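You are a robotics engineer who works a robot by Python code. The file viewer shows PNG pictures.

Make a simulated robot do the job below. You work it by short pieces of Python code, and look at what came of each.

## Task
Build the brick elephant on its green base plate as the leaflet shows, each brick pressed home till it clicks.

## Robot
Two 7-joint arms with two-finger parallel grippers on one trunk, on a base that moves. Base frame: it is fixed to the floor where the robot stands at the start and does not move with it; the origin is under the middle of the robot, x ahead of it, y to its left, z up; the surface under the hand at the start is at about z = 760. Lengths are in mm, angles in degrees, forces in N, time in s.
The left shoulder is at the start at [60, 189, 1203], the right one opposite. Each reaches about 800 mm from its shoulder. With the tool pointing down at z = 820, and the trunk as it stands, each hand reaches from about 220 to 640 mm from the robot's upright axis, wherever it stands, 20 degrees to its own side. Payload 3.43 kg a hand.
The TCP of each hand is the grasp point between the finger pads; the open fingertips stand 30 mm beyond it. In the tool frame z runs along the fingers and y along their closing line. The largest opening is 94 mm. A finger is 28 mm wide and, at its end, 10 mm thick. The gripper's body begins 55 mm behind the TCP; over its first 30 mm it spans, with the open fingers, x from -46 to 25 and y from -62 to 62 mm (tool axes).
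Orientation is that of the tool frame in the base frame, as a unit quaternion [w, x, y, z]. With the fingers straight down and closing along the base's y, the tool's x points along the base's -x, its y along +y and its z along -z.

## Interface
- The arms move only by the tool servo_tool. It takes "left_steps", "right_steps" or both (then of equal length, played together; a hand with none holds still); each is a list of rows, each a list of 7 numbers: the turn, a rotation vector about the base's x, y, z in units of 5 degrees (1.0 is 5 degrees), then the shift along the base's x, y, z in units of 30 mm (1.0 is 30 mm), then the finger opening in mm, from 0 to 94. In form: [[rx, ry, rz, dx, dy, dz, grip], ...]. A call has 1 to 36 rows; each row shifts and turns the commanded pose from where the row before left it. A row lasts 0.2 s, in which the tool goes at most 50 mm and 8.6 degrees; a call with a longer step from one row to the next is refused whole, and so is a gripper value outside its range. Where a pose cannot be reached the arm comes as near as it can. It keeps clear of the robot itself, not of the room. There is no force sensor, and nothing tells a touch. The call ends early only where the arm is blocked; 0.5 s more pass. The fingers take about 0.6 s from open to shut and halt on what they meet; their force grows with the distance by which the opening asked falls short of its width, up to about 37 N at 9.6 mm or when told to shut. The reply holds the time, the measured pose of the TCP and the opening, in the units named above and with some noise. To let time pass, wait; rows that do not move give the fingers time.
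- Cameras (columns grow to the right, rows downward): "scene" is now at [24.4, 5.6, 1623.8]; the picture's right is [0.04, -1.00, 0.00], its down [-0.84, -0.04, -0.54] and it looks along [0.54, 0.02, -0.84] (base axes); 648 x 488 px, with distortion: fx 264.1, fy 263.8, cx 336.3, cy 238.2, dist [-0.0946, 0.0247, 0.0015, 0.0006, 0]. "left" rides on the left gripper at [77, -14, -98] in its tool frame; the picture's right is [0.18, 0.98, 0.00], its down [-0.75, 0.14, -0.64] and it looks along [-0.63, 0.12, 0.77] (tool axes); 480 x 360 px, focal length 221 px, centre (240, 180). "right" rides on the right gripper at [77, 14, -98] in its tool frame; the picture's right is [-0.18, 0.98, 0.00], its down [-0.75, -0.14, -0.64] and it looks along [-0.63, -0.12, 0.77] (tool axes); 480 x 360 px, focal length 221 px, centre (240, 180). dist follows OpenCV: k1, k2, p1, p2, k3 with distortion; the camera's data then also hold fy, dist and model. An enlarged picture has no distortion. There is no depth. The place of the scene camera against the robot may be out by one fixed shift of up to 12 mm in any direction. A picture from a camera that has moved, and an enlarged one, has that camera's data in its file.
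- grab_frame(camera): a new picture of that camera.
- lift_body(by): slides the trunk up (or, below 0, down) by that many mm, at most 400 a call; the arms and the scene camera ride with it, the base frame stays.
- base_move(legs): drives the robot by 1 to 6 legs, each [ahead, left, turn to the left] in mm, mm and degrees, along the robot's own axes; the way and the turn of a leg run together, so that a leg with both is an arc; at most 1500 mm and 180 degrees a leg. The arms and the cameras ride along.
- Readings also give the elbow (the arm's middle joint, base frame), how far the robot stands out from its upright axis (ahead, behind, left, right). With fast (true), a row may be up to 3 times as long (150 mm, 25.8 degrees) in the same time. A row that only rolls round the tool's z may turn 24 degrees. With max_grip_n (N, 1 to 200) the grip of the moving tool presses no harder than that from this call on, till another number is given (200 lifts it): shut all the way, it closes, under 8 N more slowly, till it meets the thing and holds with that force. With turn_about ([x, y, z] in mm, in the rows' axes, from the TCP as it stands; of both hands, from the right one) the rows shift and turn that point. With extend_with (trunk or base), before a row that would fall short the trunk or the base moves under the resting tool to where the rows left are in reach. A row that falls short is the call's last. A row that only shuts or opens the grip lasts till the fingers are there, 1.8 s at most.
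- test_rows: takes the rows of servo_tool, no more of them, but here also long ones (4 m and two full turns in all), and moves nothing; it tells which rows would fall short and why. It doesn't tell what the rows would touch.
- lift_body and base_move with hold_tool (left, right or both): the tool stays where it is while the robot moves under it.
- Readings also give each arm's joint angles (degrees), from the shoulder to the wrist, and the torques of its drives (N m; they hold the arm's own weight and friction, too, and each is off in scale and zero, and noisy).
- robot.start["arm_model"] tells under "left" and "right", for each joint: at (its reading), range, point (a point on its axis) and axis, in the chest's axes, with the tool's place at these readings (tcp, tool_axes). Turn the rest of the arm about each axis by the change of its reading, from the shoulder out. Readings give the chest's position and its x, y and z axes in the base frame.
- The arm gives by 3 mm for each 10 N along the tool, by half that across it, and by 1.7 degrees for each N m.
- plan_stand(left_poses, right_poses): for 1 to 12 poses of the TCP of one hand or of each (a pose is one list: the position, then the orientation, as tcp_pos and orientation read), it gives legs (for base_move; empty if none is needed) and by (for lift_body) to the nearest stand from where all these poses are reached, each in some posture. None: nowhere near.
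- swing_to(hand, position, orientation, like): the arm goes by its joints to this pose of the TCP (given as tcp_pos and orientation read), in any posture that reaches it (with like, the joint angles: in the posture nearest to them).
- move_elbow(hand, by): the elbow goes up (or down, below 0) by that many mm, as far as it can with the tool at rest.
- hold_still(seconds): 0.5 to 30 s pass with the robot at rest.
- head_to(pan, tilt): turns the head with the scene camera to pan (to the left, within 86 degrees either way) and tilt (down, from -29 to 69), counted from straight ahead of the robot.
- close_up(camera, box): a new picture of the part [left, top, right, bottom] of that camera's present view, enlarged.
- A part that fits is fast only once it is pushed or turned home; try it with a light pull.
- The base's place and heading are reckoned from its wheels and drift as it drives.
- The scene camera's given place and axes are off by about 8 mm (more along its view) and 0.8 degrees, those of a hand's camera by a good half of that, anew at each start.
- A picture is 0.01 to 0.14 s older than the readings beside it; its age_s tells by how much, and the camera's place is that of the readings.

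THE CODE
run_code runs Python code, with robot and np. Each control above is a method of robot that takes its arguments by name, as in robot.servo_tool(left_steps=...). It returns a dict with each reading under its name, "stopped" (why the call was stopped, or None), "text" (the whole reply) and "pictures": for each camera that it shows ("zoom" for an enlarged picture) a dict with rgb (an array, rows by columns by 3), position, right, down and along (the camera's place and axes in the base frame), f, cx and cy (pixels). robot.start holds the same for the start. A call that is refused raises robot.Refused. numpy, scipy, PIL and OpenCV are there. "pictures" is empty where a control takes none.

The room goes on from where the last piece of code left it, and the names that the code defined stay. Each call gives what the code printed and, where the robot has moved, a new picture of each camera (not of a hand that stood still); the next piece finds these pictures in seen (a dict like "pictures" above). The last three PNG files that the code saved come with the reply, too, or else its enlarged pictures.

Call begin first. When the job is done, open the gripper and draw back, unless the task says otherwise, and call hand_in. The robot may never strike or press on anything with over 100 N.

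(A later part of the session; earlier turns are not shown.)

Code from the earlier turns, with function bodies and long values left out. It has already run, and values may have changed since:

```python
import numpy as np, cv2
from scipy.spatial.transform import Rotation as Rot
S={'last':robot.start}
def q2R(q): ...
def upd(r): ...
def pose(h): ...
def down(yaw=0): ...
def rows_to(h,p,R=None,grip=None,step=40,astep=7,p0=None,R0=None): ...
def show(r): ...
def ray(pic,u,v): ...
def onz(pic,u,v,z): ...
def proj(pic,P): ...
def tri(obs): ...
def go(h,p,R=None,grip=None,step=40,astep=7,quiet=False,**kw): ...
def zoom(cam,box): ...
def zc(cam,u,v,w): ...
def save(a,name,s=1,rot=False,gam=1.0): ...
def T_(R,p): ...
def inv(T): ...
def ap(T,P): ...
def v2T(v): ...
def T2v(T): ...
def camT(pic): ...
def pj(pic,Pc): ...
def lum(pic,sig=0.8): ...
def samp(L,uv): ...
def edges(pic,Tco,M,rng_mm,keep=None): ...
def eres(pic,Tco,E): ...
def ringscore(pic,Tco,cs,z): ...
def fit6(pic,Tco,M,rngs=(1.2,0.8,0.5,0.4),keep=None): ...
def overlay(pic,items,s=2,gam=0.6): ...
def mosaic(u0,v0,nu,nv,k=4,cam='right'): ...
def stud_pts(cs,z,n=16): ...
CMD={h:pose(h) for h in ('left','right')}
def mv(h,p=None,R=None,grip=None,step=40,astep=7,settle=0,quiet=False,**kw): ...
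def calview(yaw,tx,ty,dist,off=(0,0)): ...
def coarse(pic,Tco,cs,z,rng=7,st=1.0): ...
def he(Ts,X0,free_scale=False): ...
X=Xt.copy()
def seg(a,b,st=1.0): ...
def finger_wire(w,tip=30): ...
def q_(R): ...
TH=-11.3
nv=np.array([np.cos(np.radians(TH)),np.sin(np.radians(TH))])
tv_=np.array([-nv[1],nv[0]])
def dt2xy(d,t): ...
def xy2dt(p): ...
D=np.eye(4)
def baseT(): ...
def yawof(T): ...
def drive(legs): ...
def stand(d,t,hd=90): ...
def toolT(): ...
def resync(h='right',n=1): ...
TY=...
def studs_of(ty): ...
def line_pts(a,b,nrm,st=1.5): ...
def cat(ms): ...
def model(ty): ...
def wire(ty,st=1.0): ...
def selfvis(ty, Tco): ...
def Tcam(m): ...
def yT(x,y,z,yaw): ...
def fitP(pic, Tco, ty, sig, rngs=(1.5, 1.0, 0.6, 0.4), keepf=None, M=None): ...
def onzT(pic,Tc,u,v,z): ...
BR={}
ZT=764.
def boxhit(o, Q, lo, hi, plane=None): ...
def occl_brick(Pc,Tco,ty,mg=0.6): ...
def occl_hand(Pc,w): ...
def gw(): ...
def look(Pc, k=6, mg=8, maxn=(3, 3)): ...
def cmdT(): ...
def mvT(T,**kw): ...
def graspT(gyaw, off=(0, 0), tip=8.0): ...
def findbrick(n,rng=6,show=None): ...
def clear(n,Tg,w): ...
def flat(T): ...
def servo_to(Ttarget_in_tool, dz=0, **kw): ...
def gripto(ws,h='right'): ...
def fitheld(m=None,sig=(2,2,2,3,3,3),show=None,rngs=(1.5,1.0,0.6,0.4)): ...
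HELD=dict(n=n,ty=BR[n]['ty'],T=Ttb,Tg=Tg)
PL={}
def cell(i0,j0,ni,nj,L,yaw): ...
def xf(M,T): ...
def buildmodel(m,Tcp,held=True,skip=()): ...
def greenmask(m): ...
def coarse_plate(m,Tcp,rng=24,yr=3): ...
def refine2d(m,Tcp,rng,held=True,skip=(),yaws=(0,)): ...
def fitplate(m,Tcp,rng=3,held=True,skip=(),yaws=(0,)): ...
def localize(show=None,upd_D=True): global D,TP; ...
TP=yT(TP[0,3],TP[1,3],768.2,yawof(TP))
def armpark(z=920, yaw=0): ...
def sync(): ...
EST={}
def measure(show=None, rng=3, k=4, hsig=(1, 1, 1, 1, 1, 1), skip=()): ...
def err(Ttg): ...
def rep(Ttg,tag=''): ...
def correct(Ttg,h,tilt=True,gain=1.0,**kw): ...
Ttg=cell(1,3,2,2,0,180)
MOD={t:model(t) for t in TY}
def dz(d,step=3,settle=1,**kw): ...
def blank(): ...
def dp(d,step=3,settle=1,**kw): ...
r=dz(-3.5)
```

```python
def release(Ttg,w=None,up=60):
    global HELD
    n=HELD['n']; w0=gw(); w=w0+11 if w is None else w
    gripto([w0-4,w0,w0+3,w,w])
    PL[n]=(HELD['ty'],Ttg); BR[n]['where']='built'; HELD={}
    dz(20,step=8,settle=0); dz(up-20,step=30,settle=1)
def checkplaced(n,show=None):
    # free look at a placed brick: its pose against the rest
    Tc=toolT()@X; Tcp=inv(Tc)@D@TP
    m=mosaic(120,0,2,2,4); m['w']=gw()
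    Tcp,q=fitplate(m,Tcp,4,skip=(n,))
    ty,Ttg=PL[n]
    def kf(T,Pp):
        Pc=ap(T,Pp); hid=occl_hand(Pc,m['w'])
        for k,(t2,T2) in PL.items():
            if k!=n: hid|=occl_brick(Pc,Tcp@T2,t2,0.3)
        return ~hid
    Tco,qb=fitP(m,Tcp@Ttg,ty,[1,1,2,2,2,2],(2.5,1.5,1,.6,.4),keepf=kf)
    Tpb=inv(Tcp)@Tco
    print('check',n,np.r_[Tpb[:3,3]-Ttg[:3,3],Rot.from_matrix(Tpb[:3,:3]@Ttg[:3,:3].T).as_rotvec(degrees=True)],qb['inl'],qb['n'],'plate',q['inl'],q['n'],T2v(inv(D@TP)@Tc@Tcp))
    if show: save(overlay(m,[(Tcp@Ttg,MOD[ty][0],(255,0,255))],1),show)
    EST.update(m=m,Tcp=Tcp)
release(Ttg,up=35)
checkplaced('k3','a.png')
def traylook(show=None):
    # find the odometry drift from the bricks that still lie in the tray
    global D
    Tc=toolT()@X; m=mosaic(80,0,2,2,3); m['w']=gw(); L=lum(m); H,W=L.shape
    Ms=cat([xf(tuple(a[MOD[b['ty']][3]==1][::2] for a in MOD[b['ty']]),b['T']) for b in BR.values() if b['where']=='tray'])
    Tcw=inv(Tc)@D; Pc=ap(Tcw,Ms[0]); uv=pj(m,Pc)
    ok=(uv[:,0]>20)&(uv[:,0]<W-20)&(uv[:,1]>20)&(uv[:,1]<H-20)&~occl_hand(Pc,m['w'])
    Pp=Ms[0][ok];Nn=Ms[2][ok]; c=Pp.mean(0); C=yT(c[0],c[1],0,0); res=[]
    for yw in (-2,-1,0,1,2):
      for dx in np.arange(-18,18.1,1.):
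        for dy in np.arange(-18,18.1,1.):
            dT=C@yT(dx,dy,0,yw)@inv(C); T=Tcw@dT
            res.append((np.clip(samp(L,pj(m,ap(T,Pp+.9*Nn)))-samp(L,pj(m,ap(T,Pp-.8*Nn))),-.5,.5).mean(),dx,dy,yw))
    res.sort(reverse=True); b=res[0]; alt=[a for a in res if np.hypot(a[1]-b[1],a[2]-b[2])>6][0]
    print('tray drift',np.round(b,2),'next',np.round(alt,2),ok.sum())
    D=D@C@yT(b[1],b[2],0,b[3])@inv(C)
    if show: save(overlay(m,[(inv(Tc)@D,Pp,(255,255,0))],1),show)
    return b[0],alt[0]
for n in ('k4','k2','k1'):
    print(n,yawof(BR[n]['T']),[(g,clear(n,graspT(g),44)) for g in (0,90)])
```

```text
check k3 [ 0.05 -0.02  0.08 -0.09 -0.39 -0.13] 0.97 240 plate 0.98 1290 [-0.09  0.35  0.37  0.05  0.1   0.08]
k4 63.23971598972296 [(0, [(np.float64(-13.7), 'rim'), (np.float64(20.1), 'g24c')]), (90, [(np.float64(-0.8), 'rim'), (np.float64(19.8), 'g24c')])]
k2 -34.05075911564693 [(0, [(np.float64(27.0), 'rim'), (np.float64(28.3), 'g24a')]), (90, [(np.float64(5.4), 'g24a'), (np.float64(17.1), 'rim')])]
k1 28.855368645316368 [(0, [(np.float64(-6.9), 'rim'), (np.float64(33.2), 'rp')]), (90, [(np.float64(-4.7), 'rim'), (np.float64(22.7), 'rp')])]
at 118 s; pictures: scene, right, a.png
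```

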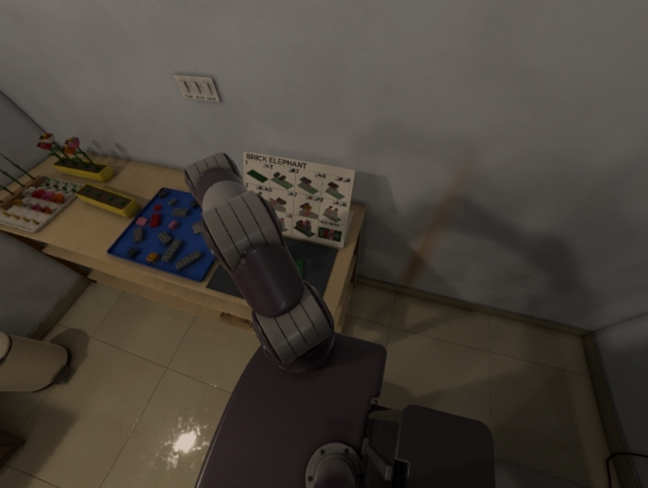

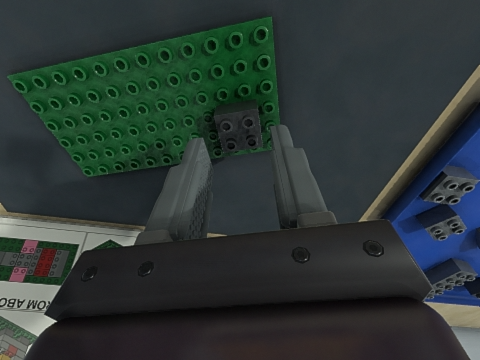

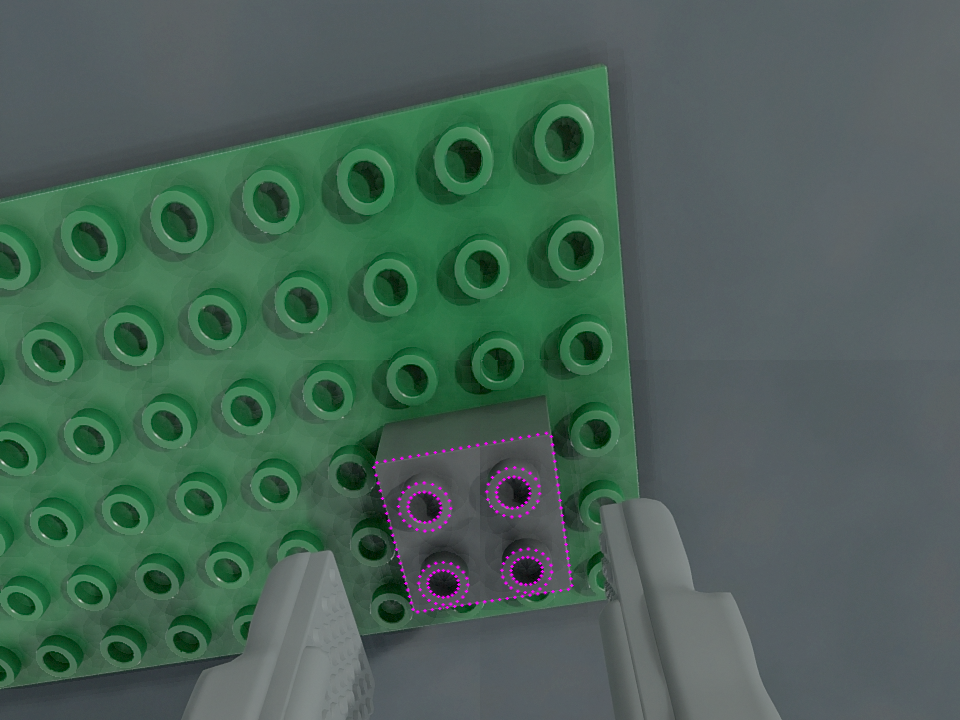

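```python
def lift_to(z):
    p=CMD['right'][0].copy()
    if p[2]<z: p[2]=z; mv('right',p)
def tostand(n,look_=True):
    d,t=xy2dt(BR[n]['T'][:3,3]); dd=d+111
    tb=t-np.sqrt(max(0,400**2-dd**2))-60
    if dd>400: tb-=30
    lift_to(ZSAFE); armpark(max(ZSAFE,960))
    stand(-300,tb); sync()
    if look_:
        p=ap(D,np.r_[dt2xy(np.clip(d,150,300),np.clip(t,330,560)),960]); mv('right',p,down(TH+yawof(D)),settle=2,quiet=True); sync()
        return traylook()
ZSAFE=920
tostand('k1'); print(S['last']['robot x, y, heading'])
n='k1'; print(yawof(BR[n]['T']))
T=D@BR[n]['T']@graspT(0); T[2,3]+=60
mvT(T,grip=50,settle=2); print(S['last']['right_joint angles'])
Ttb,q,m=findbrick(n,4); print(q, T2v(inv(D)@toolT()@Ttb), T2v(BR[n]['T']))
BR[n]['T']=inv(D)@toolT()@Ttb
mA=mosaic(160,40,2,2,6); save(mA['rgb'],'a.png',1,gam=0.6)
```

```text
tray drift [ 0.38 -2.   10.    0.  ] next [  0.14 -16.    16.     0.  ] 385
[117.1, 531.1, 80.9]
28.855368645316368
[87.5, 59.1, 27.5, 56.6, 0.3, 36.5, -36.9]
{'med': 0.038, 'inl': 0.97, 'n': 244, 'v': array([-0.2 ,  0.28,  0.07,  0.03,  0.17,  0.32])} [813.61 479.08 764.07  -0.01   0.18  29.17] [812.08 480.2  764.     0.     0.    28.86]
at 130 s; pictures: scene, right, left, a.png
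```

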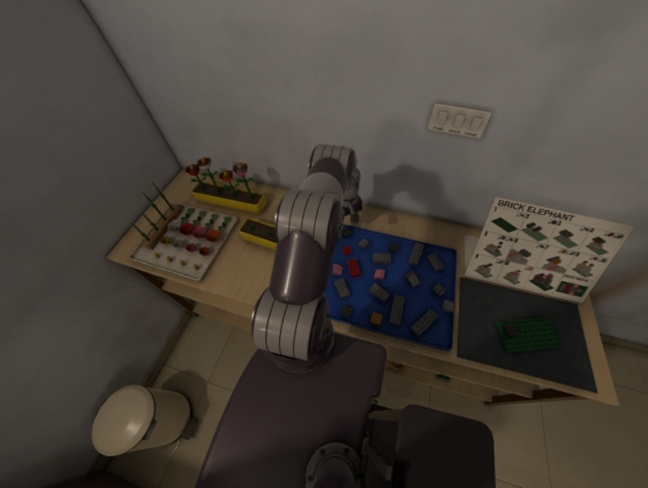

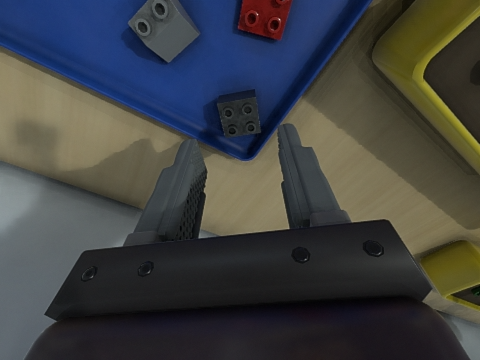

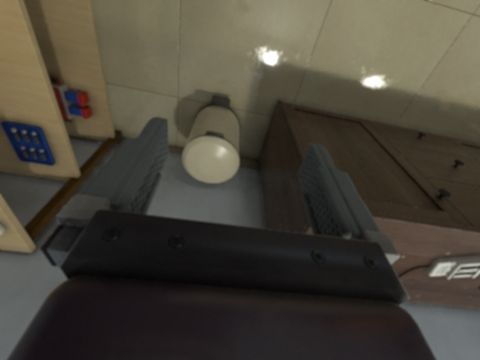

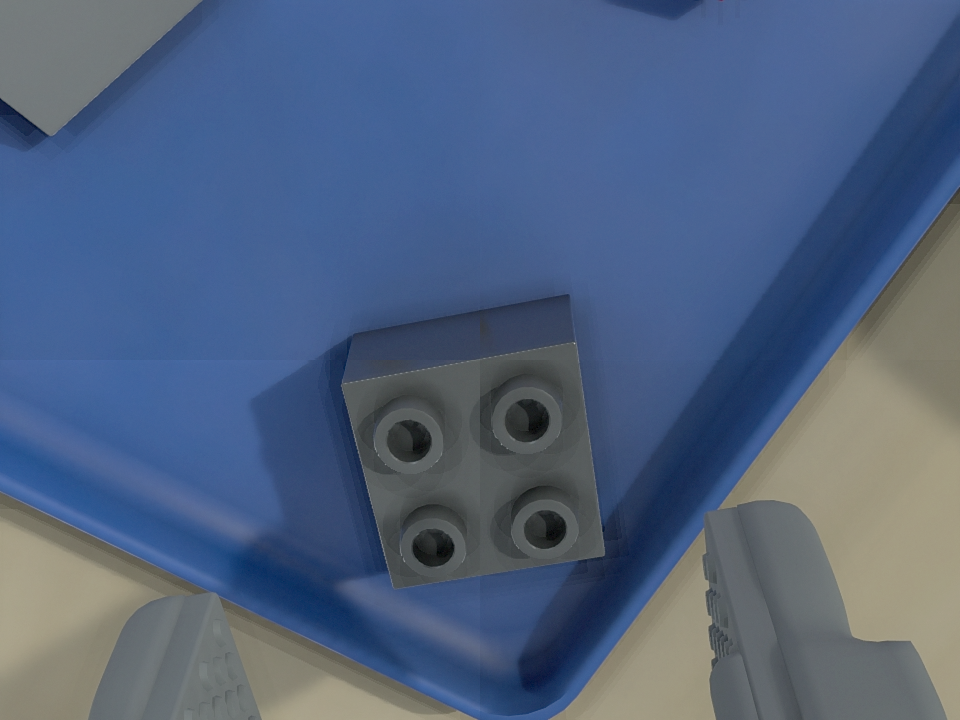

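```python
T=D@BR[n]['T']@graspT(70,off=(-5,-25)); T[2,3]+=50
mvT(T,settle=2); print(S['last']['right_joint angles'])
Ttb2,q,m=findbrick(n,4); print(q)
mB=mosaic(160,60,2,2,6); save(mB['rgb'],'a.png',1,gam=0.6)
TbA=inv(inv(X)@Ttb); TbB=inv(inv(X)@Ttb2)   # camera poses in the brick's frame
```

```text
[90.4, 64.8, 24.0, 51.2, 0.5, 40.2, -110.1]
{'med': 0.053, 'inl': 0.94, 'n': 238, 'v': array([ 0.35,  0.14, -1.08,  0.12, -0.14,  0.06])}
at 133 s; pictures: scene, right, a.png
```

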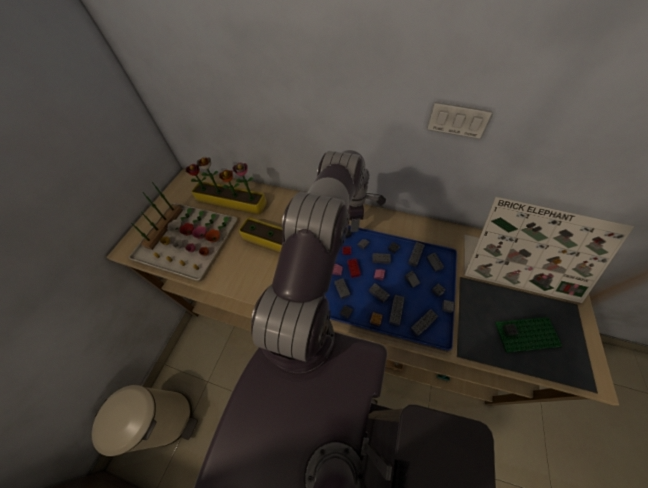

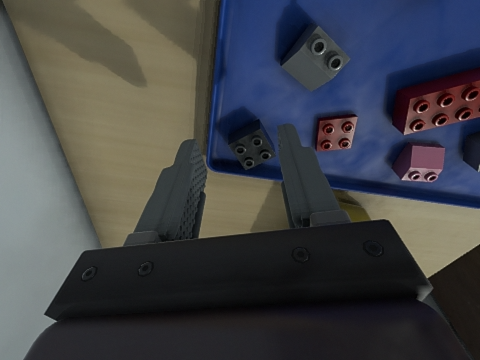

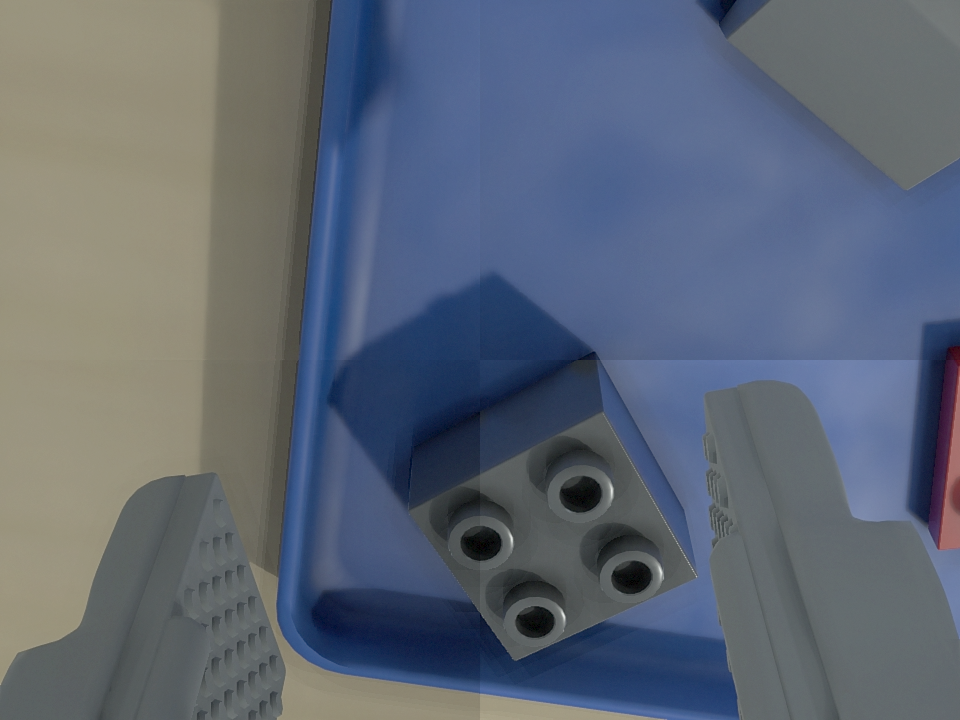

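```python
def plane_of(m,Tc,a,b):
    da=Tc[:3,:3]@np.array([(a[0]-m['cx'])/m['f'],(a[1]-m['cy'])/m['f'],1]); db=Tc[:3,:3]@np.array([(b[0]-m['cx'])/m['f'],(b[1]-m['cy'])/m['f'],1])
    nn=np.cross(da,db); nn/=np.linalg.norm(nn); return nn,nn@Tc[:3,3]
for nm,(a1,a2,b1,b2) in dict(far=((0,492),(470,715),(330,10),(281,570)),left=((958,190),(580,692),(350,675),(660,718))).items():
    for zz in (4,8,12,16):
        A=[xy2dt(ap(BR[n]['T'],onzT(mA,TbA,*p,zz))) for p in (a1,a2)]; B=[xy2dt(ap(BR[n]['T'],onzT(mB,TbB,*p,zz))) for p in (b1,b2)]
        print(nm,zz,A,B)
print(xy2dt(BR[n]['T'][:3,3]))
```

```text
far 4 [array([414.92, 570.68]), array([414.42, 653.63])] [array([410.28, 567.72]), array([409.49, 651.4 ])]
far 8 [array([412.48, 571.09]), array([411.99, 652.29])] [array([410.02, 566.82]), array([409.25, 648.65])]
far 12 [array([410.03, 571.51]), array([409.55, 650.96])] [array([409.76, 565.92]), array([409.  , 645.91])]
far 16 [array([407.58, 571.92]), array([407.11, 649.62])] [array([409.5 , 565.02]), array([408.76, 643.17])]
left 4 [array([308.88, 667.3 ]), array([400.76, 667.47])] [array([395.88, 671.06]), array([340.31, 670.77])]
left 8 [array([308.67, 665.68]), array([398.61, 665.84])] [array([395.94, 667.89]), array([341.59, 667.6 ])]
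left 12 [array([308.46, 664.05]), array([396.46, 664.21])] [array([396.  , 664.71]), array([342.87, 664.43])]
left 16 [array([308.25, 662.43]), array([394.32, 662.58])] [array([396.05, 661.54]), array([344.15, 661.26])]
[368.96 629.21]
at 133 s; pictures: none, as the robot has not moved
```

```python
def clear(n,Tg,w):
    Tt=BR[n]['T']@Tg
    Pp=np.array([(x,s*(w/2+y),30) for x in np.linspace(-14,14,8) for y in (0,5,10.5) for s in (-1,1)],float)
    Pw=ap(Tt,Pp); out=[]
    for k,b in BR.items():
        if k==n or b['where']!='tray': continue
        Q=ap(inv(b['T']),Pw); nx,ny=TY[b['ty']][:2]
        out.append((np.hypot(np.maximum(np.abs(Q[:,0])-nx*8,0),np.maximum(np.abs(Q[:,1])-ny*8,0)).min(),k))
    dt=np.array([xy2dt(p) for p in Pw])
    out.append((min(dt[:,0].min()-40,403-dt[:,0].max(),dt[:,1].min()-207,657-dt[:,1].max()),'rim'))
    return [(round(float(a),1),k) for a,k in sorted(out)[:2]]
def flatb(T,z=None): return yT(T[0,3],T[1,3],ZT if z is None else z,yawof(T))
def turn_ok(Tt):
    # joint 7 for this tool yaw; the move is made without crossing its end
    B=baseT(); sh=ap(B,[58.5,-190,0]); j1=-(np.degrees(np.arctan2(*(Tt[:2,3]-sh[:2])[::-1]))-yawof(B))
    ty=yawof(Tt@inv(T_(down(0),[0,0,0])))
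    return (-(ty-yawof(B))-j1+180)%360-180
def mvsafe(T,**kw):
    a=turn_ok(cmdT()); b=turn_ok(T)
    assert abs(b)<165,('j7',b)
    if abs(b-a)>120:
        y0=yawof(cmdT()@inv(T_(down(0),[0,0,0]))); mv('right',None,down(y0-(b-a)/2),quiet=True)
    return mvT(T,**kw)
def pick(n,Tg,w,wob,lift=100,show='a.png',near=False):
    global HELD
    c=clear(n,Tg,w); print(n,'clear',c); assert c[0][0]>1.5
    T=D@BR[n]['T']@Tg; T[2,3]+=45
    if not near and CMD['right'][0][2]>T[2,3]+30:
        Th=T.copy(); Th[2,3]=min(CMD['right'][0][2],T[2,3]+80); mvsafe(flat(Th),grip=w,quiet=True)
    mvsafe(flat(T),grip=w,settle=2,quiet=True)
    Ttb,q,m=findbrick(n,6); print(' hover',q['inl'],T2v(Ttb@Tg))
    if q['inl']<0.6: save(overlay(m,[(inv(X)@Ttb,wire(BR[n]['ty']),(255,255,0))],1),'a.png'); raise RuntimeError('poor fit')
    servo_to(Ttb@Tg,dz=19,settle=2,quiet=True)
    BR[n]['T']=flatb(inv(D)@toolT()@inv(Tg))
    Ttb,q,m=findbrick(n,3); v=T2v(Ttb@Tg); print(' near',q['inl'],v)
    assert q['inl']>0.55 and np.abs(v[:2]).max()<2.5
    servo_to(Ttb@Tg,step=10,settle=2,quiet=True)
    BR[n]['T']=flatb(inv(D)@toolT()@inv(Tg))
    Ttb,q,m=findbrick(n,2); v=T2v(Ttb@Tg); print(' down',q['inl'],v)
    if np.abs(v[:3]).max()>1.0:
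        servo_to(Ttb@Tg,step=10,settle=2,quiet=True); Ttb,q,m=findbrick(n,2); v=T2v(Ttb@Tg); print(' down2',q['inl'],v)
    gripto([wob+4,wob,wob-4,max(0,wob-12),0,0])
    Ttb[1,3]-=v[1]
    HELD=dict(n=n,ty=BR[n]['ty'],T=Ttb,Tg=Tg); BR[n]['where']='hand'
    if lift>20: dz(20,step=10,settle=0); dz(lift-20,step=40)
    else: dz(lift,step=10)
    q=fitheld(show=show,sig=(2,2,2,1.5,1.5,1.5)); print(' held',q['inl'],T2v(HELD['T']@Tg),'w',gw())
def putdown(Tw,w,up=45):
    global HELD
    n=HELD['n']; T=flat(D@Tw@inv(HELD['T'])); 
    Th=T.copy(); Th[2,3]=max(CMD['right'][0][2],T[2,3]+3); mvsafe(Th,step=15,settle=1,quiet=True)
    off=CMD['right'][0]-pose('right')[0]
    mv('right',T[:3,3]+[0,0,off[2]-0.7],step=8,settle=2,quiet=True)
    BR[n]['T']=flatb(inv(D)@toolT()@HELD['T']); BR[n]['where']='tray'; w0=gw()
    gripto([w0-4,w0,w0+3,w,w]); HELD={}
    dz(20,step=10,settle=0); dz(up-20,step=25)
def shifted(n,dd,dt,dyaw=0):
    T=BR[n]['T'].copy(); T[:2,3]+=nv*dd+tv_*dt; return T@yT(0,0,0,dyaw)
BR['k1']['T']=flatb(BR['k1']['T'])
pick('k1',graspT(0,off=(-14,0)),39,32,lift=4)
putdown(shifted('k1',-14,-28),39)
print(clear('k1',graspT(0),44),clear('k1',graspT(90),44))
```

```text
k1 clear [(5.0, 'rim'), (22.0, 'rp')]
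 hover 0.95 [ 1.62  2.08 44.13  0.13  0.19  0.04]
 near 0.95 [-0.47 -0.2  19.47  0.09  0.12  0.11]
 down 0.93 [ 0.18 -0.86  0.46  0.04  0.13  0.18]
 held 0.86 [ 0.19 -0.4   0.13 -0.62 -0.04 -1.09] w 30.2
[(7.9, 's22'), (13.3, 'rp')] [(0.0, 's22'), (9.3, 'rp')]
at 145 s; pictures: scene, right, a.png
```

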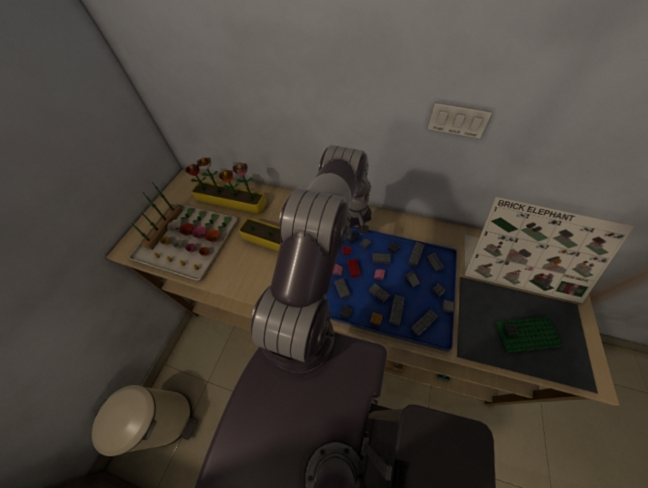

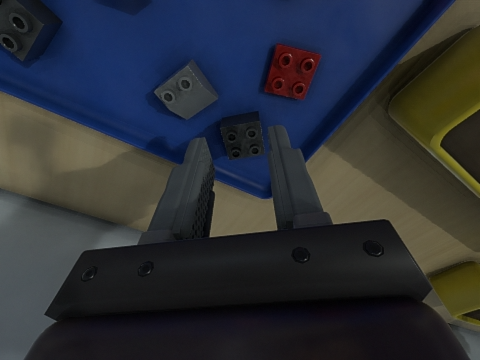

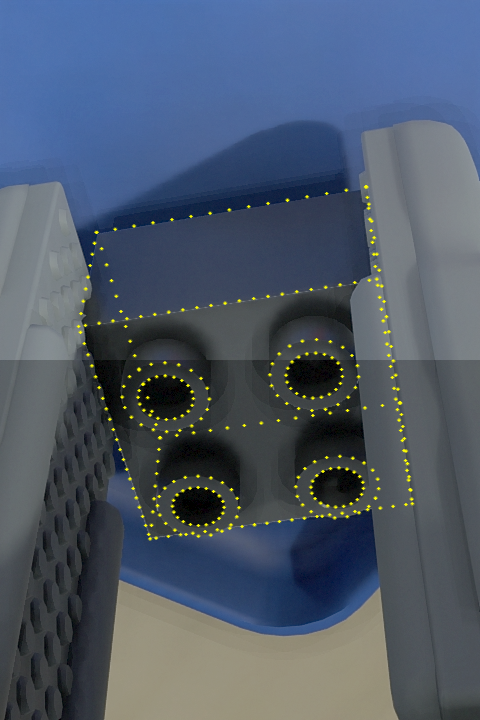

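```python
def toplate(tyaw=90,h=150):
    lift_to(ZSAFE); armpark(max(ZSAFE,920))
    stand(-300,-340); sync()
    T=D@TP@T_(down(90),[0,-5,h]); mvsafe(T,settle=2,quiet=True); sync()
    q=localize(); assert q['inl']>0.6
    return q
def bias():
    R=EST['Tpt'][:3,:3]; b=R@np.array([-0.3,0.1,0]); return np.array([b[0],b[1],-0.2])
def eb(Ttg):
    e=err(Ttg); e[:3]-=bias(); return e
def rep(Ttg,tag=''):
    print(tag,'e',eb(Ttg),'pl',EST['q']['inl'],'h',EST['qh']['inl'],'dz',round(CMD['right'][0][2]-pose('right')[0][2],1),'tq',S['last']['right_joint torques'][1])
def tgt(Ttg,away=(0,0)):
    T=Ttg.copy(); T[:2,3]+=bias()[:2]+np.array(away); return T
def approach(Ttg,away=(0,0),h0=30,show='a.png'):
    T=flat(D@TP@yT(away[0],away[1],h0,0)@Ttg@inv(HELD['T']))
    Th=T.copy(); Th[2,3]=max(T[2,3],CMD['right'][0][2]); mvsafe(Th,quiet=True); mvT(T,settle=2,quiet=True)
    measure(rng=4,hsig=(1,1,1,.7,.7,1)); rep(Ttg,'hover'); assert EST['q']['inl']>0.6
    if np.any(away):
        correct(tgt(Ttg,away),h0-4,step=10,settle=2,quiet=True); measure(); rep(Ttg,'hover2')
    correct(tgt(Ttg,away),8,step=7,settle=2,quiet=True); measure(); rep(Ttg,'low')
    assert eb(Ttg)[2]<10
    correct(tgt(Ttg,np.array(away)*0.2),5.5,step=7,settle=2,quiet=True); measure(show); rep(Ttg,'above')
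    print('  in hand',T2v(HELD['T']@HELD['Tg']))
def seek(Ttg,n=10,load=2.5,show='a.png'):
    e=eb(Ttg); dp([-e[0]*.7,-e[1]*.7,4.2-e[2]-load]); measure(); rep(Ttg,'touch')
    for k in range(n):
        e=eb(Ttg)
        if e[2]<3.4: return True
        r_=np.hypot(e[0],e[1])
        if r_>0.25: d=-e[:2]/r_*min(0.8,r_+0.2)
        else: d=0.6*np.array([np.cos(k*2.4),np.sin(k*2.4)])
        dp([d[0],d[1],-0.2]); measure(show); rep(Ttg,'seek%d'%k)
    return eb(Ttg)[2]<3.4
def press(Ttg,maxover=14,extra=4.5,st=2.5,show='a.png'):
    z0=S['zoff']
    for k in range(12):
        e=eb(Ttg); over=pose('right')[0][2]-CMD['right'][0][2]-z0
        if e[2]<0.45: break
        if over>maxover: print('not home at',over); return False
        dz(-st); measure(); rep(Ttg,'press%d'%k)
    dz(-extra,settle=2); measure(show); rep(Ttg,'firm')
    return eb(Ttg)[2]<0.45
def unload():
    over=pose('right')[0][2]-CMD['right'][0][2]-S['zoff']
    dz(over-0.7)
pick('k1',graspT(0),44,32)
toplate()
Ttg=cell(1,1,2,2,0,90)
approach(Ttg,away=(0,-1.5))
```

```text
k1 clear [(7.9, 's22'), (13.3, 'rp')]
 hover 0.95 [ 1.97 -0.4  44.79  0.37  0.37  0.46]
 near 0.98 [ 0.25 -0.4  19.95  0.47  0.17 -0.07]
 down 0.99 [ 0.23  0.97 -0.34  0.37  0.22 -0.07]
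 held 0.86 [-0.03  0.11 -0.48  0.26  0.21  0.  ] w 30.4
plate shift [-1.29  1.03  0.48 -0.08  0.03  1.12] coarse [-2.  0.  0.] 0.05 0.98 2340
hover e [ 1.39 -1.5  29.79 -0.01 -0.18  0.57] pl 0.99 h 0.91 dz 0.2 tq -12.91
hover2 e [ 0.45 -1.03 25.98  0.41  0.05  0.18] pl 0.98 h 0.93 dz -0.3 tq -13.14
low e [-0.8  -1.53  8.52 -0.2   0.02  0.28] pl 0.99 h 0.95 dz 0.8 tq -14.04
above e [ 0.01 -0.35  5.42  0.27 -0.03 -0.23] pl 0.99 h 0.96 dz 0.5 tq -14.0
  in hand [-0.03  0.08 -0.47  0.1  -0.26 -0.09]
at 166 s; pictures: scene, right, left, a.png
```

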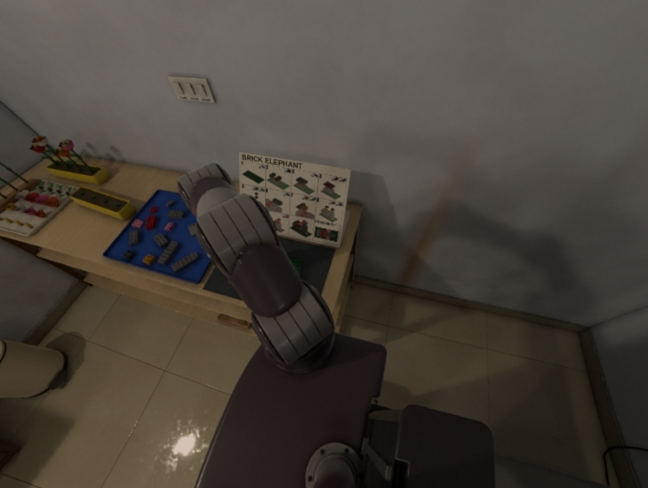

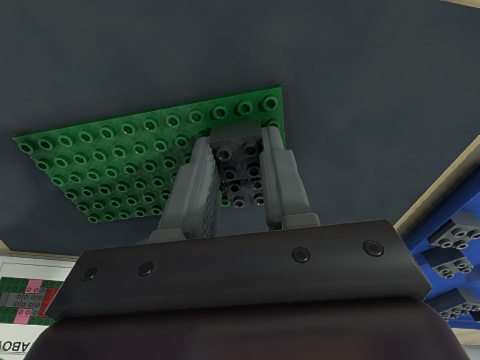

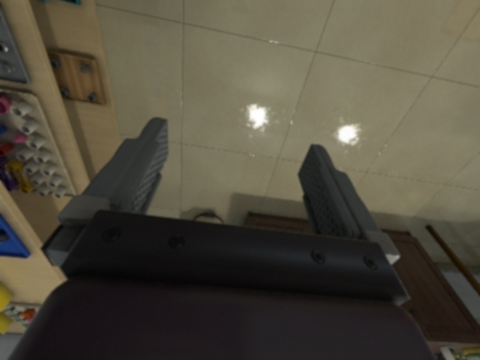

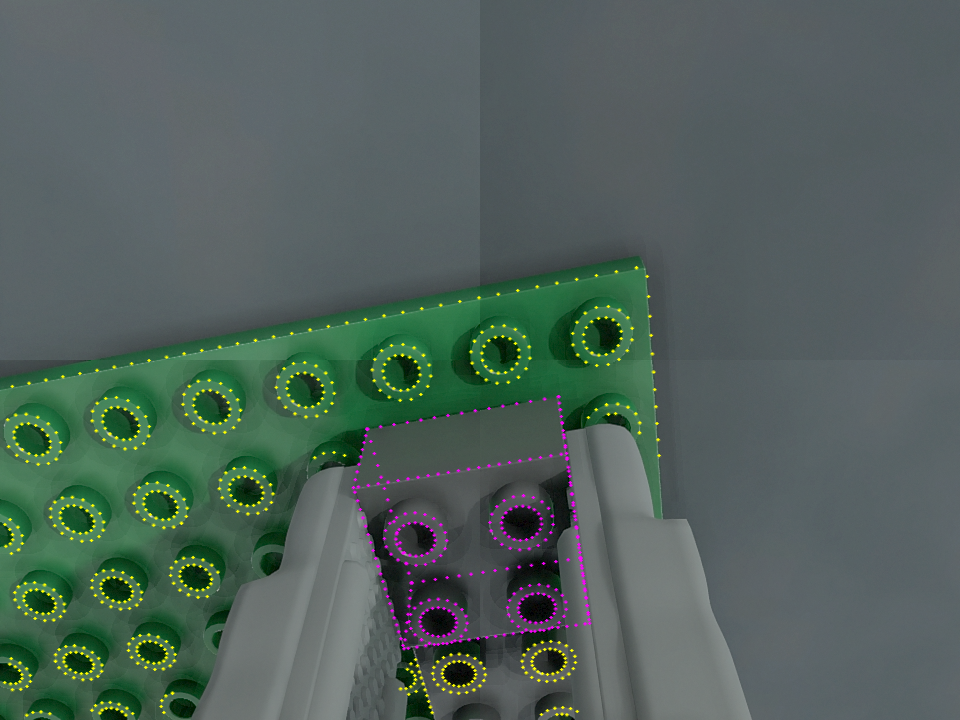

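```python
def setref(Ttg): S['ref']=CMD['right'][0][2]-eb(Ttg)[2]
def over(Ttg): return eb(Ttg)[2]+S['ref']-CMD['right'][0][2]
def rep(Ttg,tag=''):
    print(tag,'e',eb(Ttg),'pl',EST['q']['inl'],'h',EST['qh']['inl'],'over',round(over(Ttg),1) if 'ref' in S else '','tq',S['last']['right_joint torques'][1])
def press(Ttg,maxover=14,extra=4.5,st=2.5,show='a.png'):
    for k in range(12):
        e=eb(Ttg)
        if e[2]<0.45: break
        if over(Ttg)>maxover: print('not home at',over(Ttg)); measure(show); return False
        dz(-st); measure(); rep(Ttg,'press%d'%k)
    dz(-extra,settle=2); measure(show); rep(Ttg,'firm')
    return eb(Ttg)[2]<0.45
def unload(Ttg): dz(over(Ttg)-0.7)
def seat(Ttg,**kw):
    setref(Ttg)
    ok=seek(Ttg) and press(Ttg,**kw)
    print('home' if ok else 'NOT HOME'); return ok
def finish(Ttg,w=None,up=35,show='b.png'):
    n=HELD['n']; unload(Ttg); release(Ttg,w,up); checkplaced(n,show); S.pop('ref',None)
if seat(Ttg): finish(Ttg)
```

```text
touch e [ 0.29 -0.53  3.93  0.39 -0.01 -0.2 ] pl 0.98 h 0.95 over 2.2 tq -12.78
seek0 e [ 0.27 -0.51  3.91  0.37  0.   -0.19] pl 0.98 h 0.95 over 2.4 tq -12.55
seek1 e [ 0.09  0.28  2.79  0.21 -0.11 -0.12] pl 0.98 h 0.95 over 1.5 tq -12.37
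press0 e [ 0.09  0.29  2.49  0.31 -0.1  -0.11] pl 0.98 h 0.96 over 3.7 tq -11.21
press1 e [ 0.1   0.19 -0.03  0.11 -0.15 -0.15] pl 0.98 h 0.96 over 3.7 tq -12.11
firm e [ 0.11  0.2  -0.26  0.32 -0.05 -0.15] pl 0.98 h 0.96 over 7.9 tq -7.85
home
check k1 [ 0.15  0.15 -0.19  0.05 -0.49 -0.29] 0.97 223 plate 0.98 1030 [-1.73  0.64 -0.21  0.04  0.16  0.12]
at 174 s; pictures: scene, right, a.png, b.png
```

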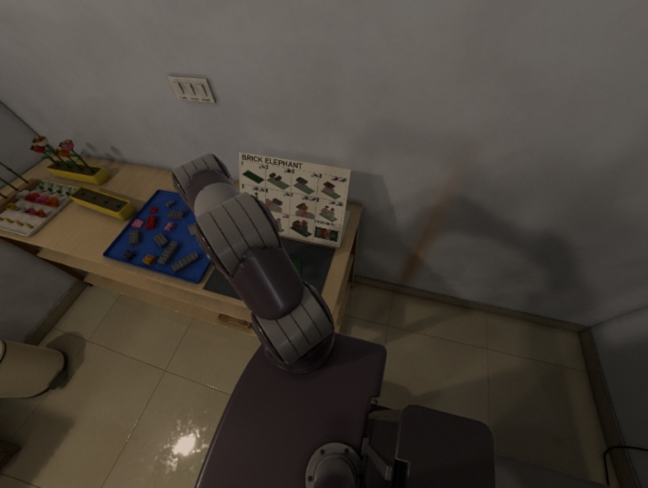

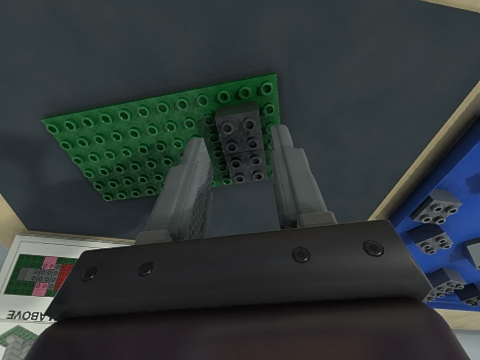

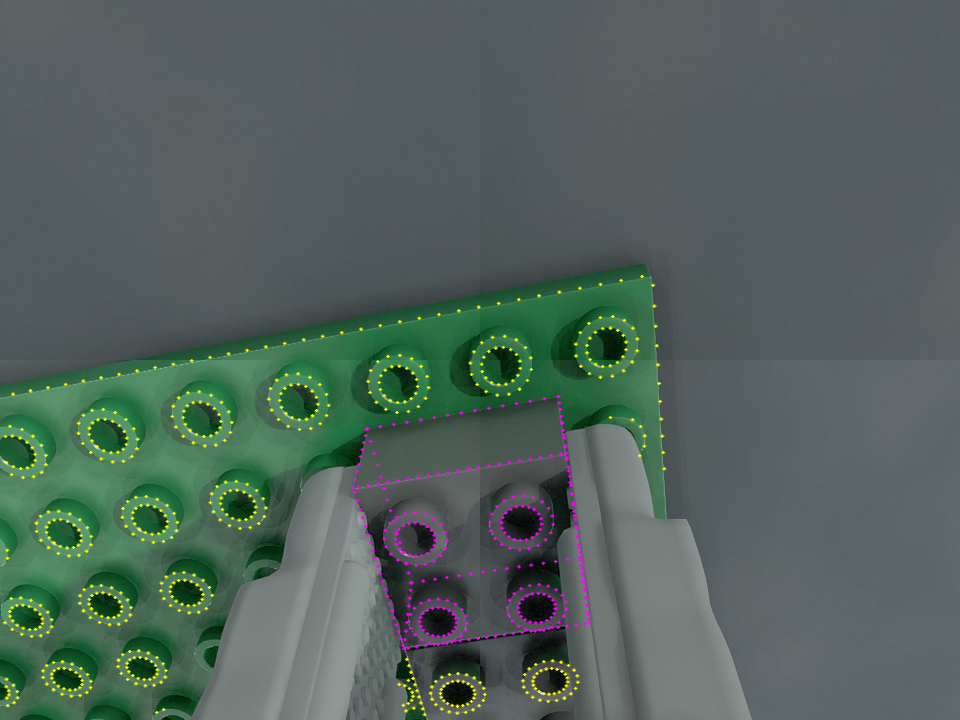

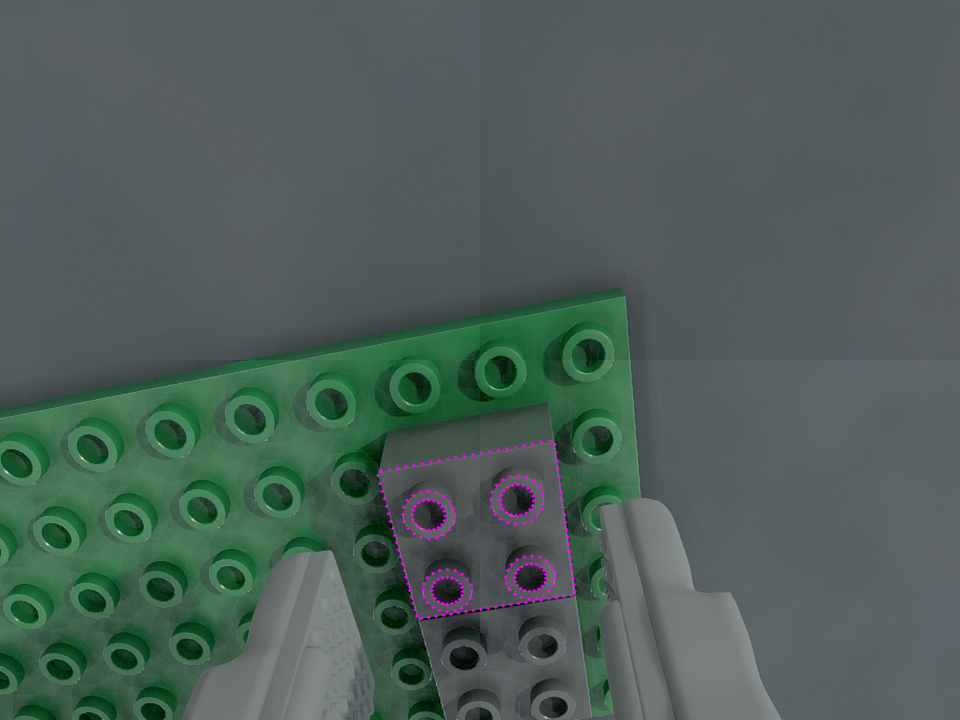

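```python
def bias():
    R=EST['Tpt'][:3,:3]; b=R@np.array([-0.42,0.03,0]); return np.array([b[0],b[1],-0.3])
def bestg(n,gs,**kw):
    c=[(abs(turn_ok(D@BR[n]['T']@graspT(g,**kw))),g) for g in gs]; return min(c)[1]
def target(c,Tg,tyaw):
    # brick pose at cell c=(i0,j0,ni,nj,L) such that the tool has yaw tyaw in the plate's frame
    g=yawof(Tg@inv(T_(down(0),[0,0,0]))); return cell(*c,round(tyaw-g))
tostand('k2')
Tg=graspT(bestg('k2',(0,180))); pick('k2',Tg,44,32,show=None)
toplate()
Ttg=target((5,3,2,2,0),Tg,90)
approach(Ttg,show=None)
if seat(Ttg,show=None): finish(Ttg)
```

```text
tray drift [0.32 6.   9.   0.  ] next [ 0.11 -8.   15.   -1.  ] 323
k2 clear [(25.0, 'rim'), (28.3, 'g24a')]
 hover 0.93 [-0.02 -0.26 46.08  0.06 -0.03  0.28]
 near 0.98 [-0.02 -0.52 18.65 -0.22 -0.13 -0.33]
 down 0.99 [ 0.4   0.26 -0.33 -0.24 -0.28  0.11]
 held 0.79 [ 0.47 -0.05 -0.86 -0.16 -0.26  0.2 ] w 30.7
plate shift [-8.38  1.93 -0.41 -0.03  0.07  1.17] coarse [-8.03  1.86  1.  ] 0.054 0.98 2321
hover e [ 1.76 -0.7  30.19  0.53  0.18  0.23] pl 0.95 h 0.88 over  tq -13.86
low e [-1.2   0.95  8.92  0.54  0.17  0.27] pl 0.94 h 0.9 over  tq -13.5
above e [ 0.25 -0.31  5.85 -0.03  0.15 -0.2 ] pl 0.94 h 0.88 over  tq -14.26
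  in hand [ 0.45 -0.1  -0.74 -0.36 -0.75 -0.04]
touch e [ 0.03  0.18  2.85  0.02  0.18 -0.08] pl 0.93 h 0.88 over 1.2 tq -11.69
press0 e [ 0.04  0.19  2.51  0.1   0.2  -0.09] pl 0.94 h 0.89 over 3.3 tq -10.58
press1 e [ 0.02  0.18 -0.23  0.07  0.22 -0.08] pl 0.92 h 0.9 over 3.1 tq -10.96
firm e [ 0.02  0.2  -0.34  0.3   0.26 -0.11] pl 0.92 h 0.89 over 7.5 tq -7.24
home
check k2 [ 0.15  0.13 -0.13  0.01 -0.48 -0.23] 0.98 241 plate 0.94 1925 [-1.07 -0.51 -0.01 -0.09  0.05  0.09]
at 210 s; pictures: scene, right, b.png
```

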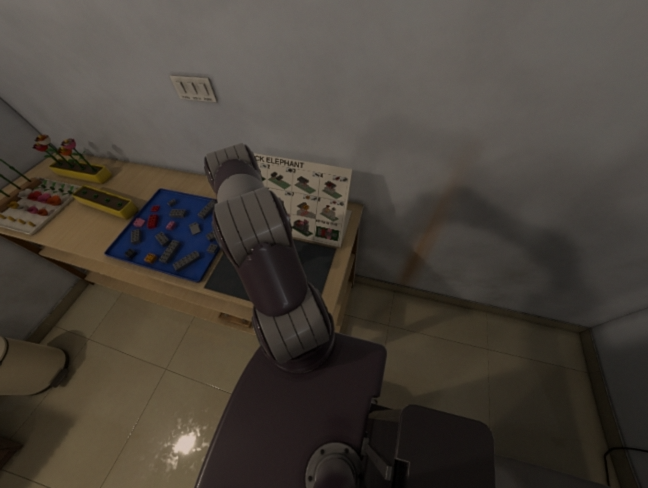

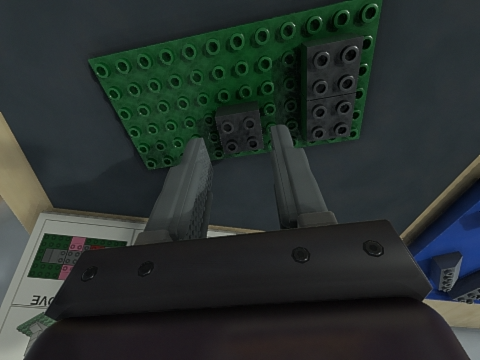

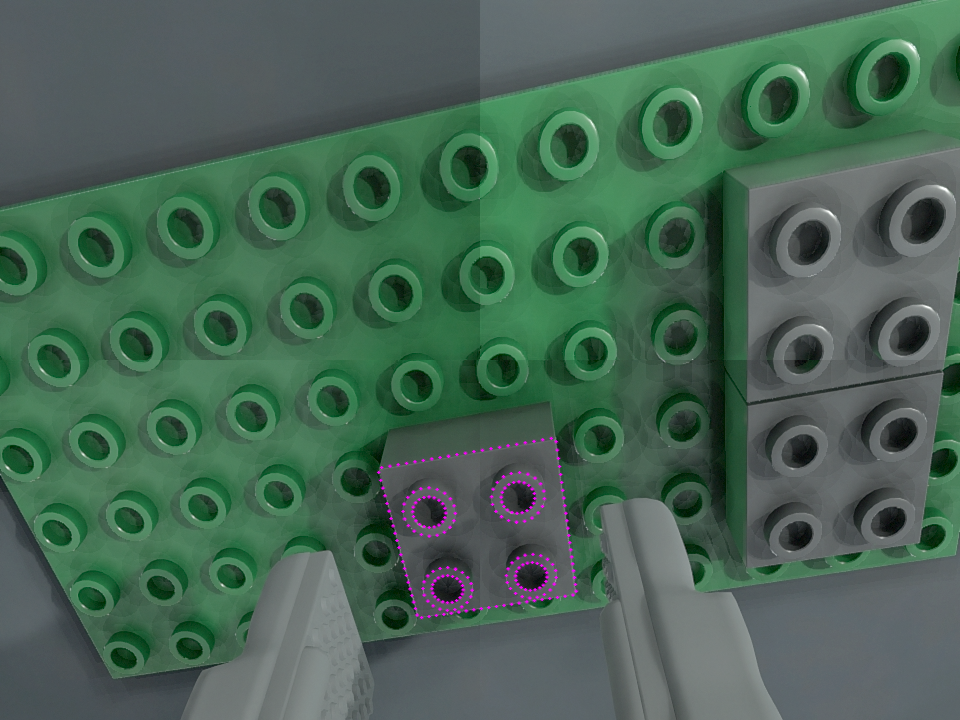

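```python
tostand('k4')
def relook(n,g,show='a.png',h=50):
    T=D@BR[n]['T']@graspT(g); T[2,3]+=h
    Th=T.copy(); Th[2,3]=max(T[2,3],CMD['right'][0][2]); mvsafe(flat(Th),quiet=True); mvT(flat(T),settle=2,quiet=True)
    Ttb,q,m=findbrick(n,6); Tn=flatb(inv(D)@toolT()@Ttb)
    print(n,q['inl'],xy2dt(Tn[:3,3]),yawof(Tn),'was',xy2dt(BR[n]['T'][:3,3])); BR[n]['T']=Tn
    if show:
        m=mosaic(160,40,2,2,6); Tcw=inv(toolT()@X)@D
        rim=np.vstack([seg(np.r_[dt2xy(*a),777],np.r_[dt2xy(*b),777],2) for a,b in (((40,207),(40,657)),((40,657),(403,657)),((403,657),(403,207)),((403,207),(40,207)))])
        save(overlay(m,[(Tcw,rim,(255,255,0))],1),show)
relook('k4',bestg('k4',(90,-90)))
print([(g,clear('k4',graspT(g),40)) for g in (0,90)])
```

```text
tray drift [ 0.29 -5.   -3.    0.  ] next [  0.08 -15.   -15.     0.  ] 493
k4 0.99 [ 61.82 549.49] 65.10771584361046 was [ 63.39 548.47]
[(0, [(-11.1, 'rim'), (21.5, 'g24c')]), (90, [(1.0, 'rim'), (22.8, 'g24c')])]
at 219 s; pictures: scene, right, left, a.png
```

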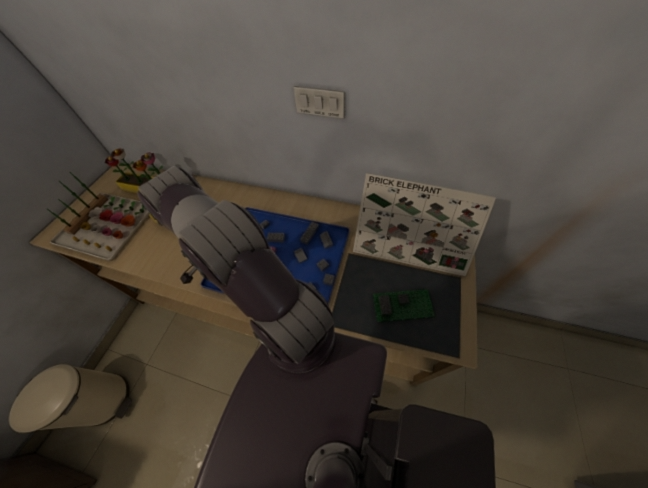

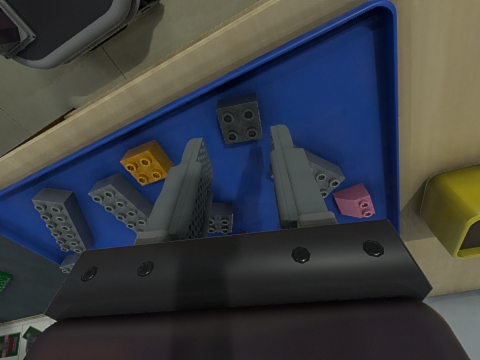

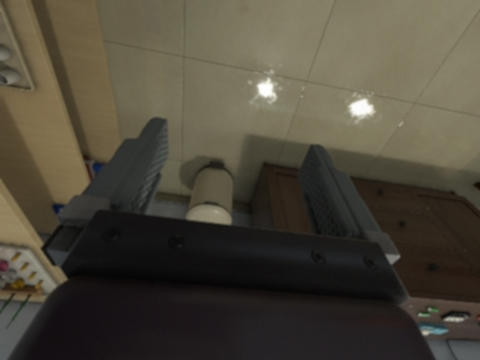

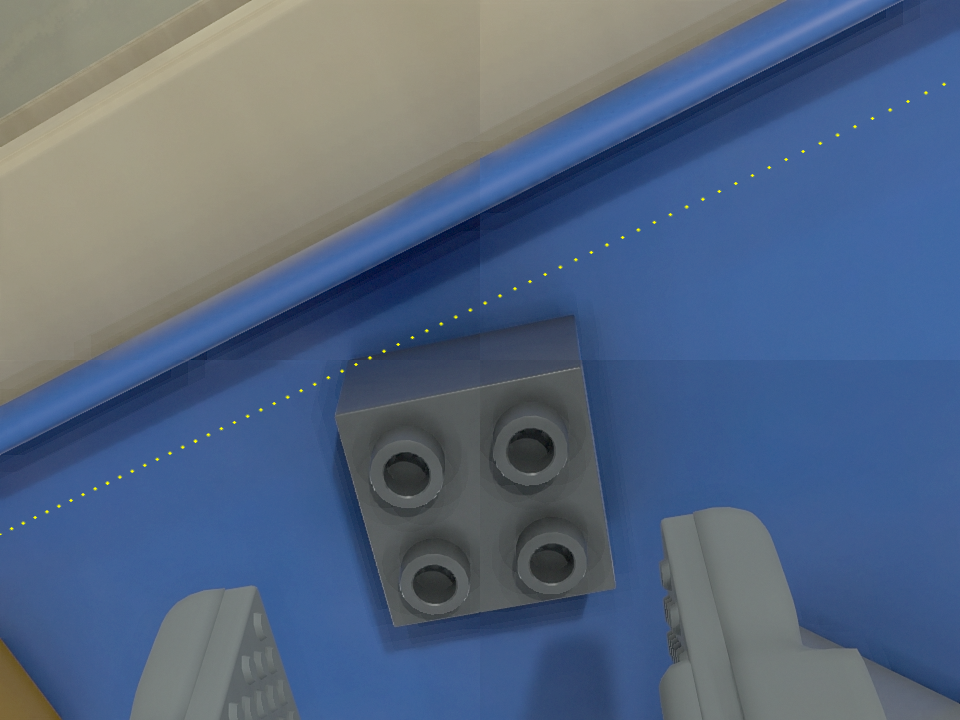

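```python
import inspect
def clear(n,Tg,w):
    Tt=BR[n]['T']@Tg
    Pp=np.array([(x,s*(w/2+y),30) for x in np.linspace(-14,14,8) for y in (0,5,10.5) for s in (-1,1)],float)
    Pw=ap(Tt,Pp); out=[]
    for k,b in BR.items():
        if k==n or b['where']!='tray': continue
        Q=ap(inv(b['T']),Pw); nx,ny=TY[b['ty']][:2]
        out.append((np.hypot(np.maximum(np.abs(Q[:,0])-nx*8,0),np.maximum(np.abs(Q[:,1])-ny*8,0)).min(),k))
    dt=np.array([xy2dt(p) for p in Pw])
    out.append((min(dt[:,0].min()-31,403-dt[:,0].max(),dt[:,1].min()-207,657-dt[:,1].max()),'rim'))
    return [(round(float(a),1),k) for a,k in sorted(out)[:2]]
Tg=graspT(bestg('k4',(90,-90))); pick('k4',Tg,42,32,show=None)
toplate()
Ttg=target((5,1,2,2,0),Tg,90)
approach(Ttg,away=(0,-1.5),show=None)
if seat(Ttg,show=None): finish(Ttg)
```

```text
k4 clear [(9.8, 'rim'), (22.5, 'g24c')]
 hover 0.98 [-1.21 -0.56 43.23 -0.23  0.25  0.41]
 near 1.0 [ 0.08  0.38 18.73 -0.21  0.22  0.33]
 down 1.0 [ 1.03  0.52  0.41  0.18  0.33 -0.24]
 down2 0.98 [-0.04 -0.26  0.27  0.18  0.36 -0.2 ]
 held 0.82 [ 0.43  0.02  0.08 -0.05  0.22 -0.04] w 30.7
plate shift [-6.44  3.91  0.1   0.05 -0.01  0.9 ] coarse [-6.  4.  0.] 0.057 0.97 2325
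hover e [ 0.06 -1.81 29.46  0.1   0.43  0.84] pl 0.97 h 0.92 over  tq -12.67
hover2 e [-0.5  -1.89 26.26  0.05 -0.14  0.32] pl 0.97 h 0.89 over  tq -13.12
low e [ 0.64 -1.43  8.21  0.01 -0.17 -0.17] pl 0.97 h 0.93 over  tq -13.19
above e [-0.37  0.1   5.38  0.02 -0.14 -0.17] pl 0.96 h 0.93 over  tq -13.79
  in hand [ 0.32 -0.01  0.28 -0.11 -0.08 -0.09]
touch e [ 0.09  0.1   3.18  0.04 -0.18 -0.11] pl 0.95 h 0.93 over 1.5 tq -11.46
press0 e [ 0.09  0.13  2.76  0.16 -0.11 -0.11] pl 0.95 h 0.94 over 3.6 tq -10.2
press1 e [ 0.07  0.17  0.79  0.2  -0.04 -0.07] pl 0.95 h 0.93 over 4.1 tq -10.39
press2 e [ 0.05  0.17 -0.25  0.27  0.09 -0.06] pl 0.96 h 0.94 over 5.6 tq -8.69
firm e [ 0.03  0.18 -0.33  0.43  0.26 -0.07] pl 0.95 h 0.93 over 10.0 tq -5.3
home
check k4 [ 0.17  0.08 -0.15 -0.15 -0.28 -0.21] 0.98 223 plate 0.97 1666 [ 0.02 -0.85  0.15 -0.04  0.09 -0.55]
at 244 s; pictures: scene, right, left, b.png
```

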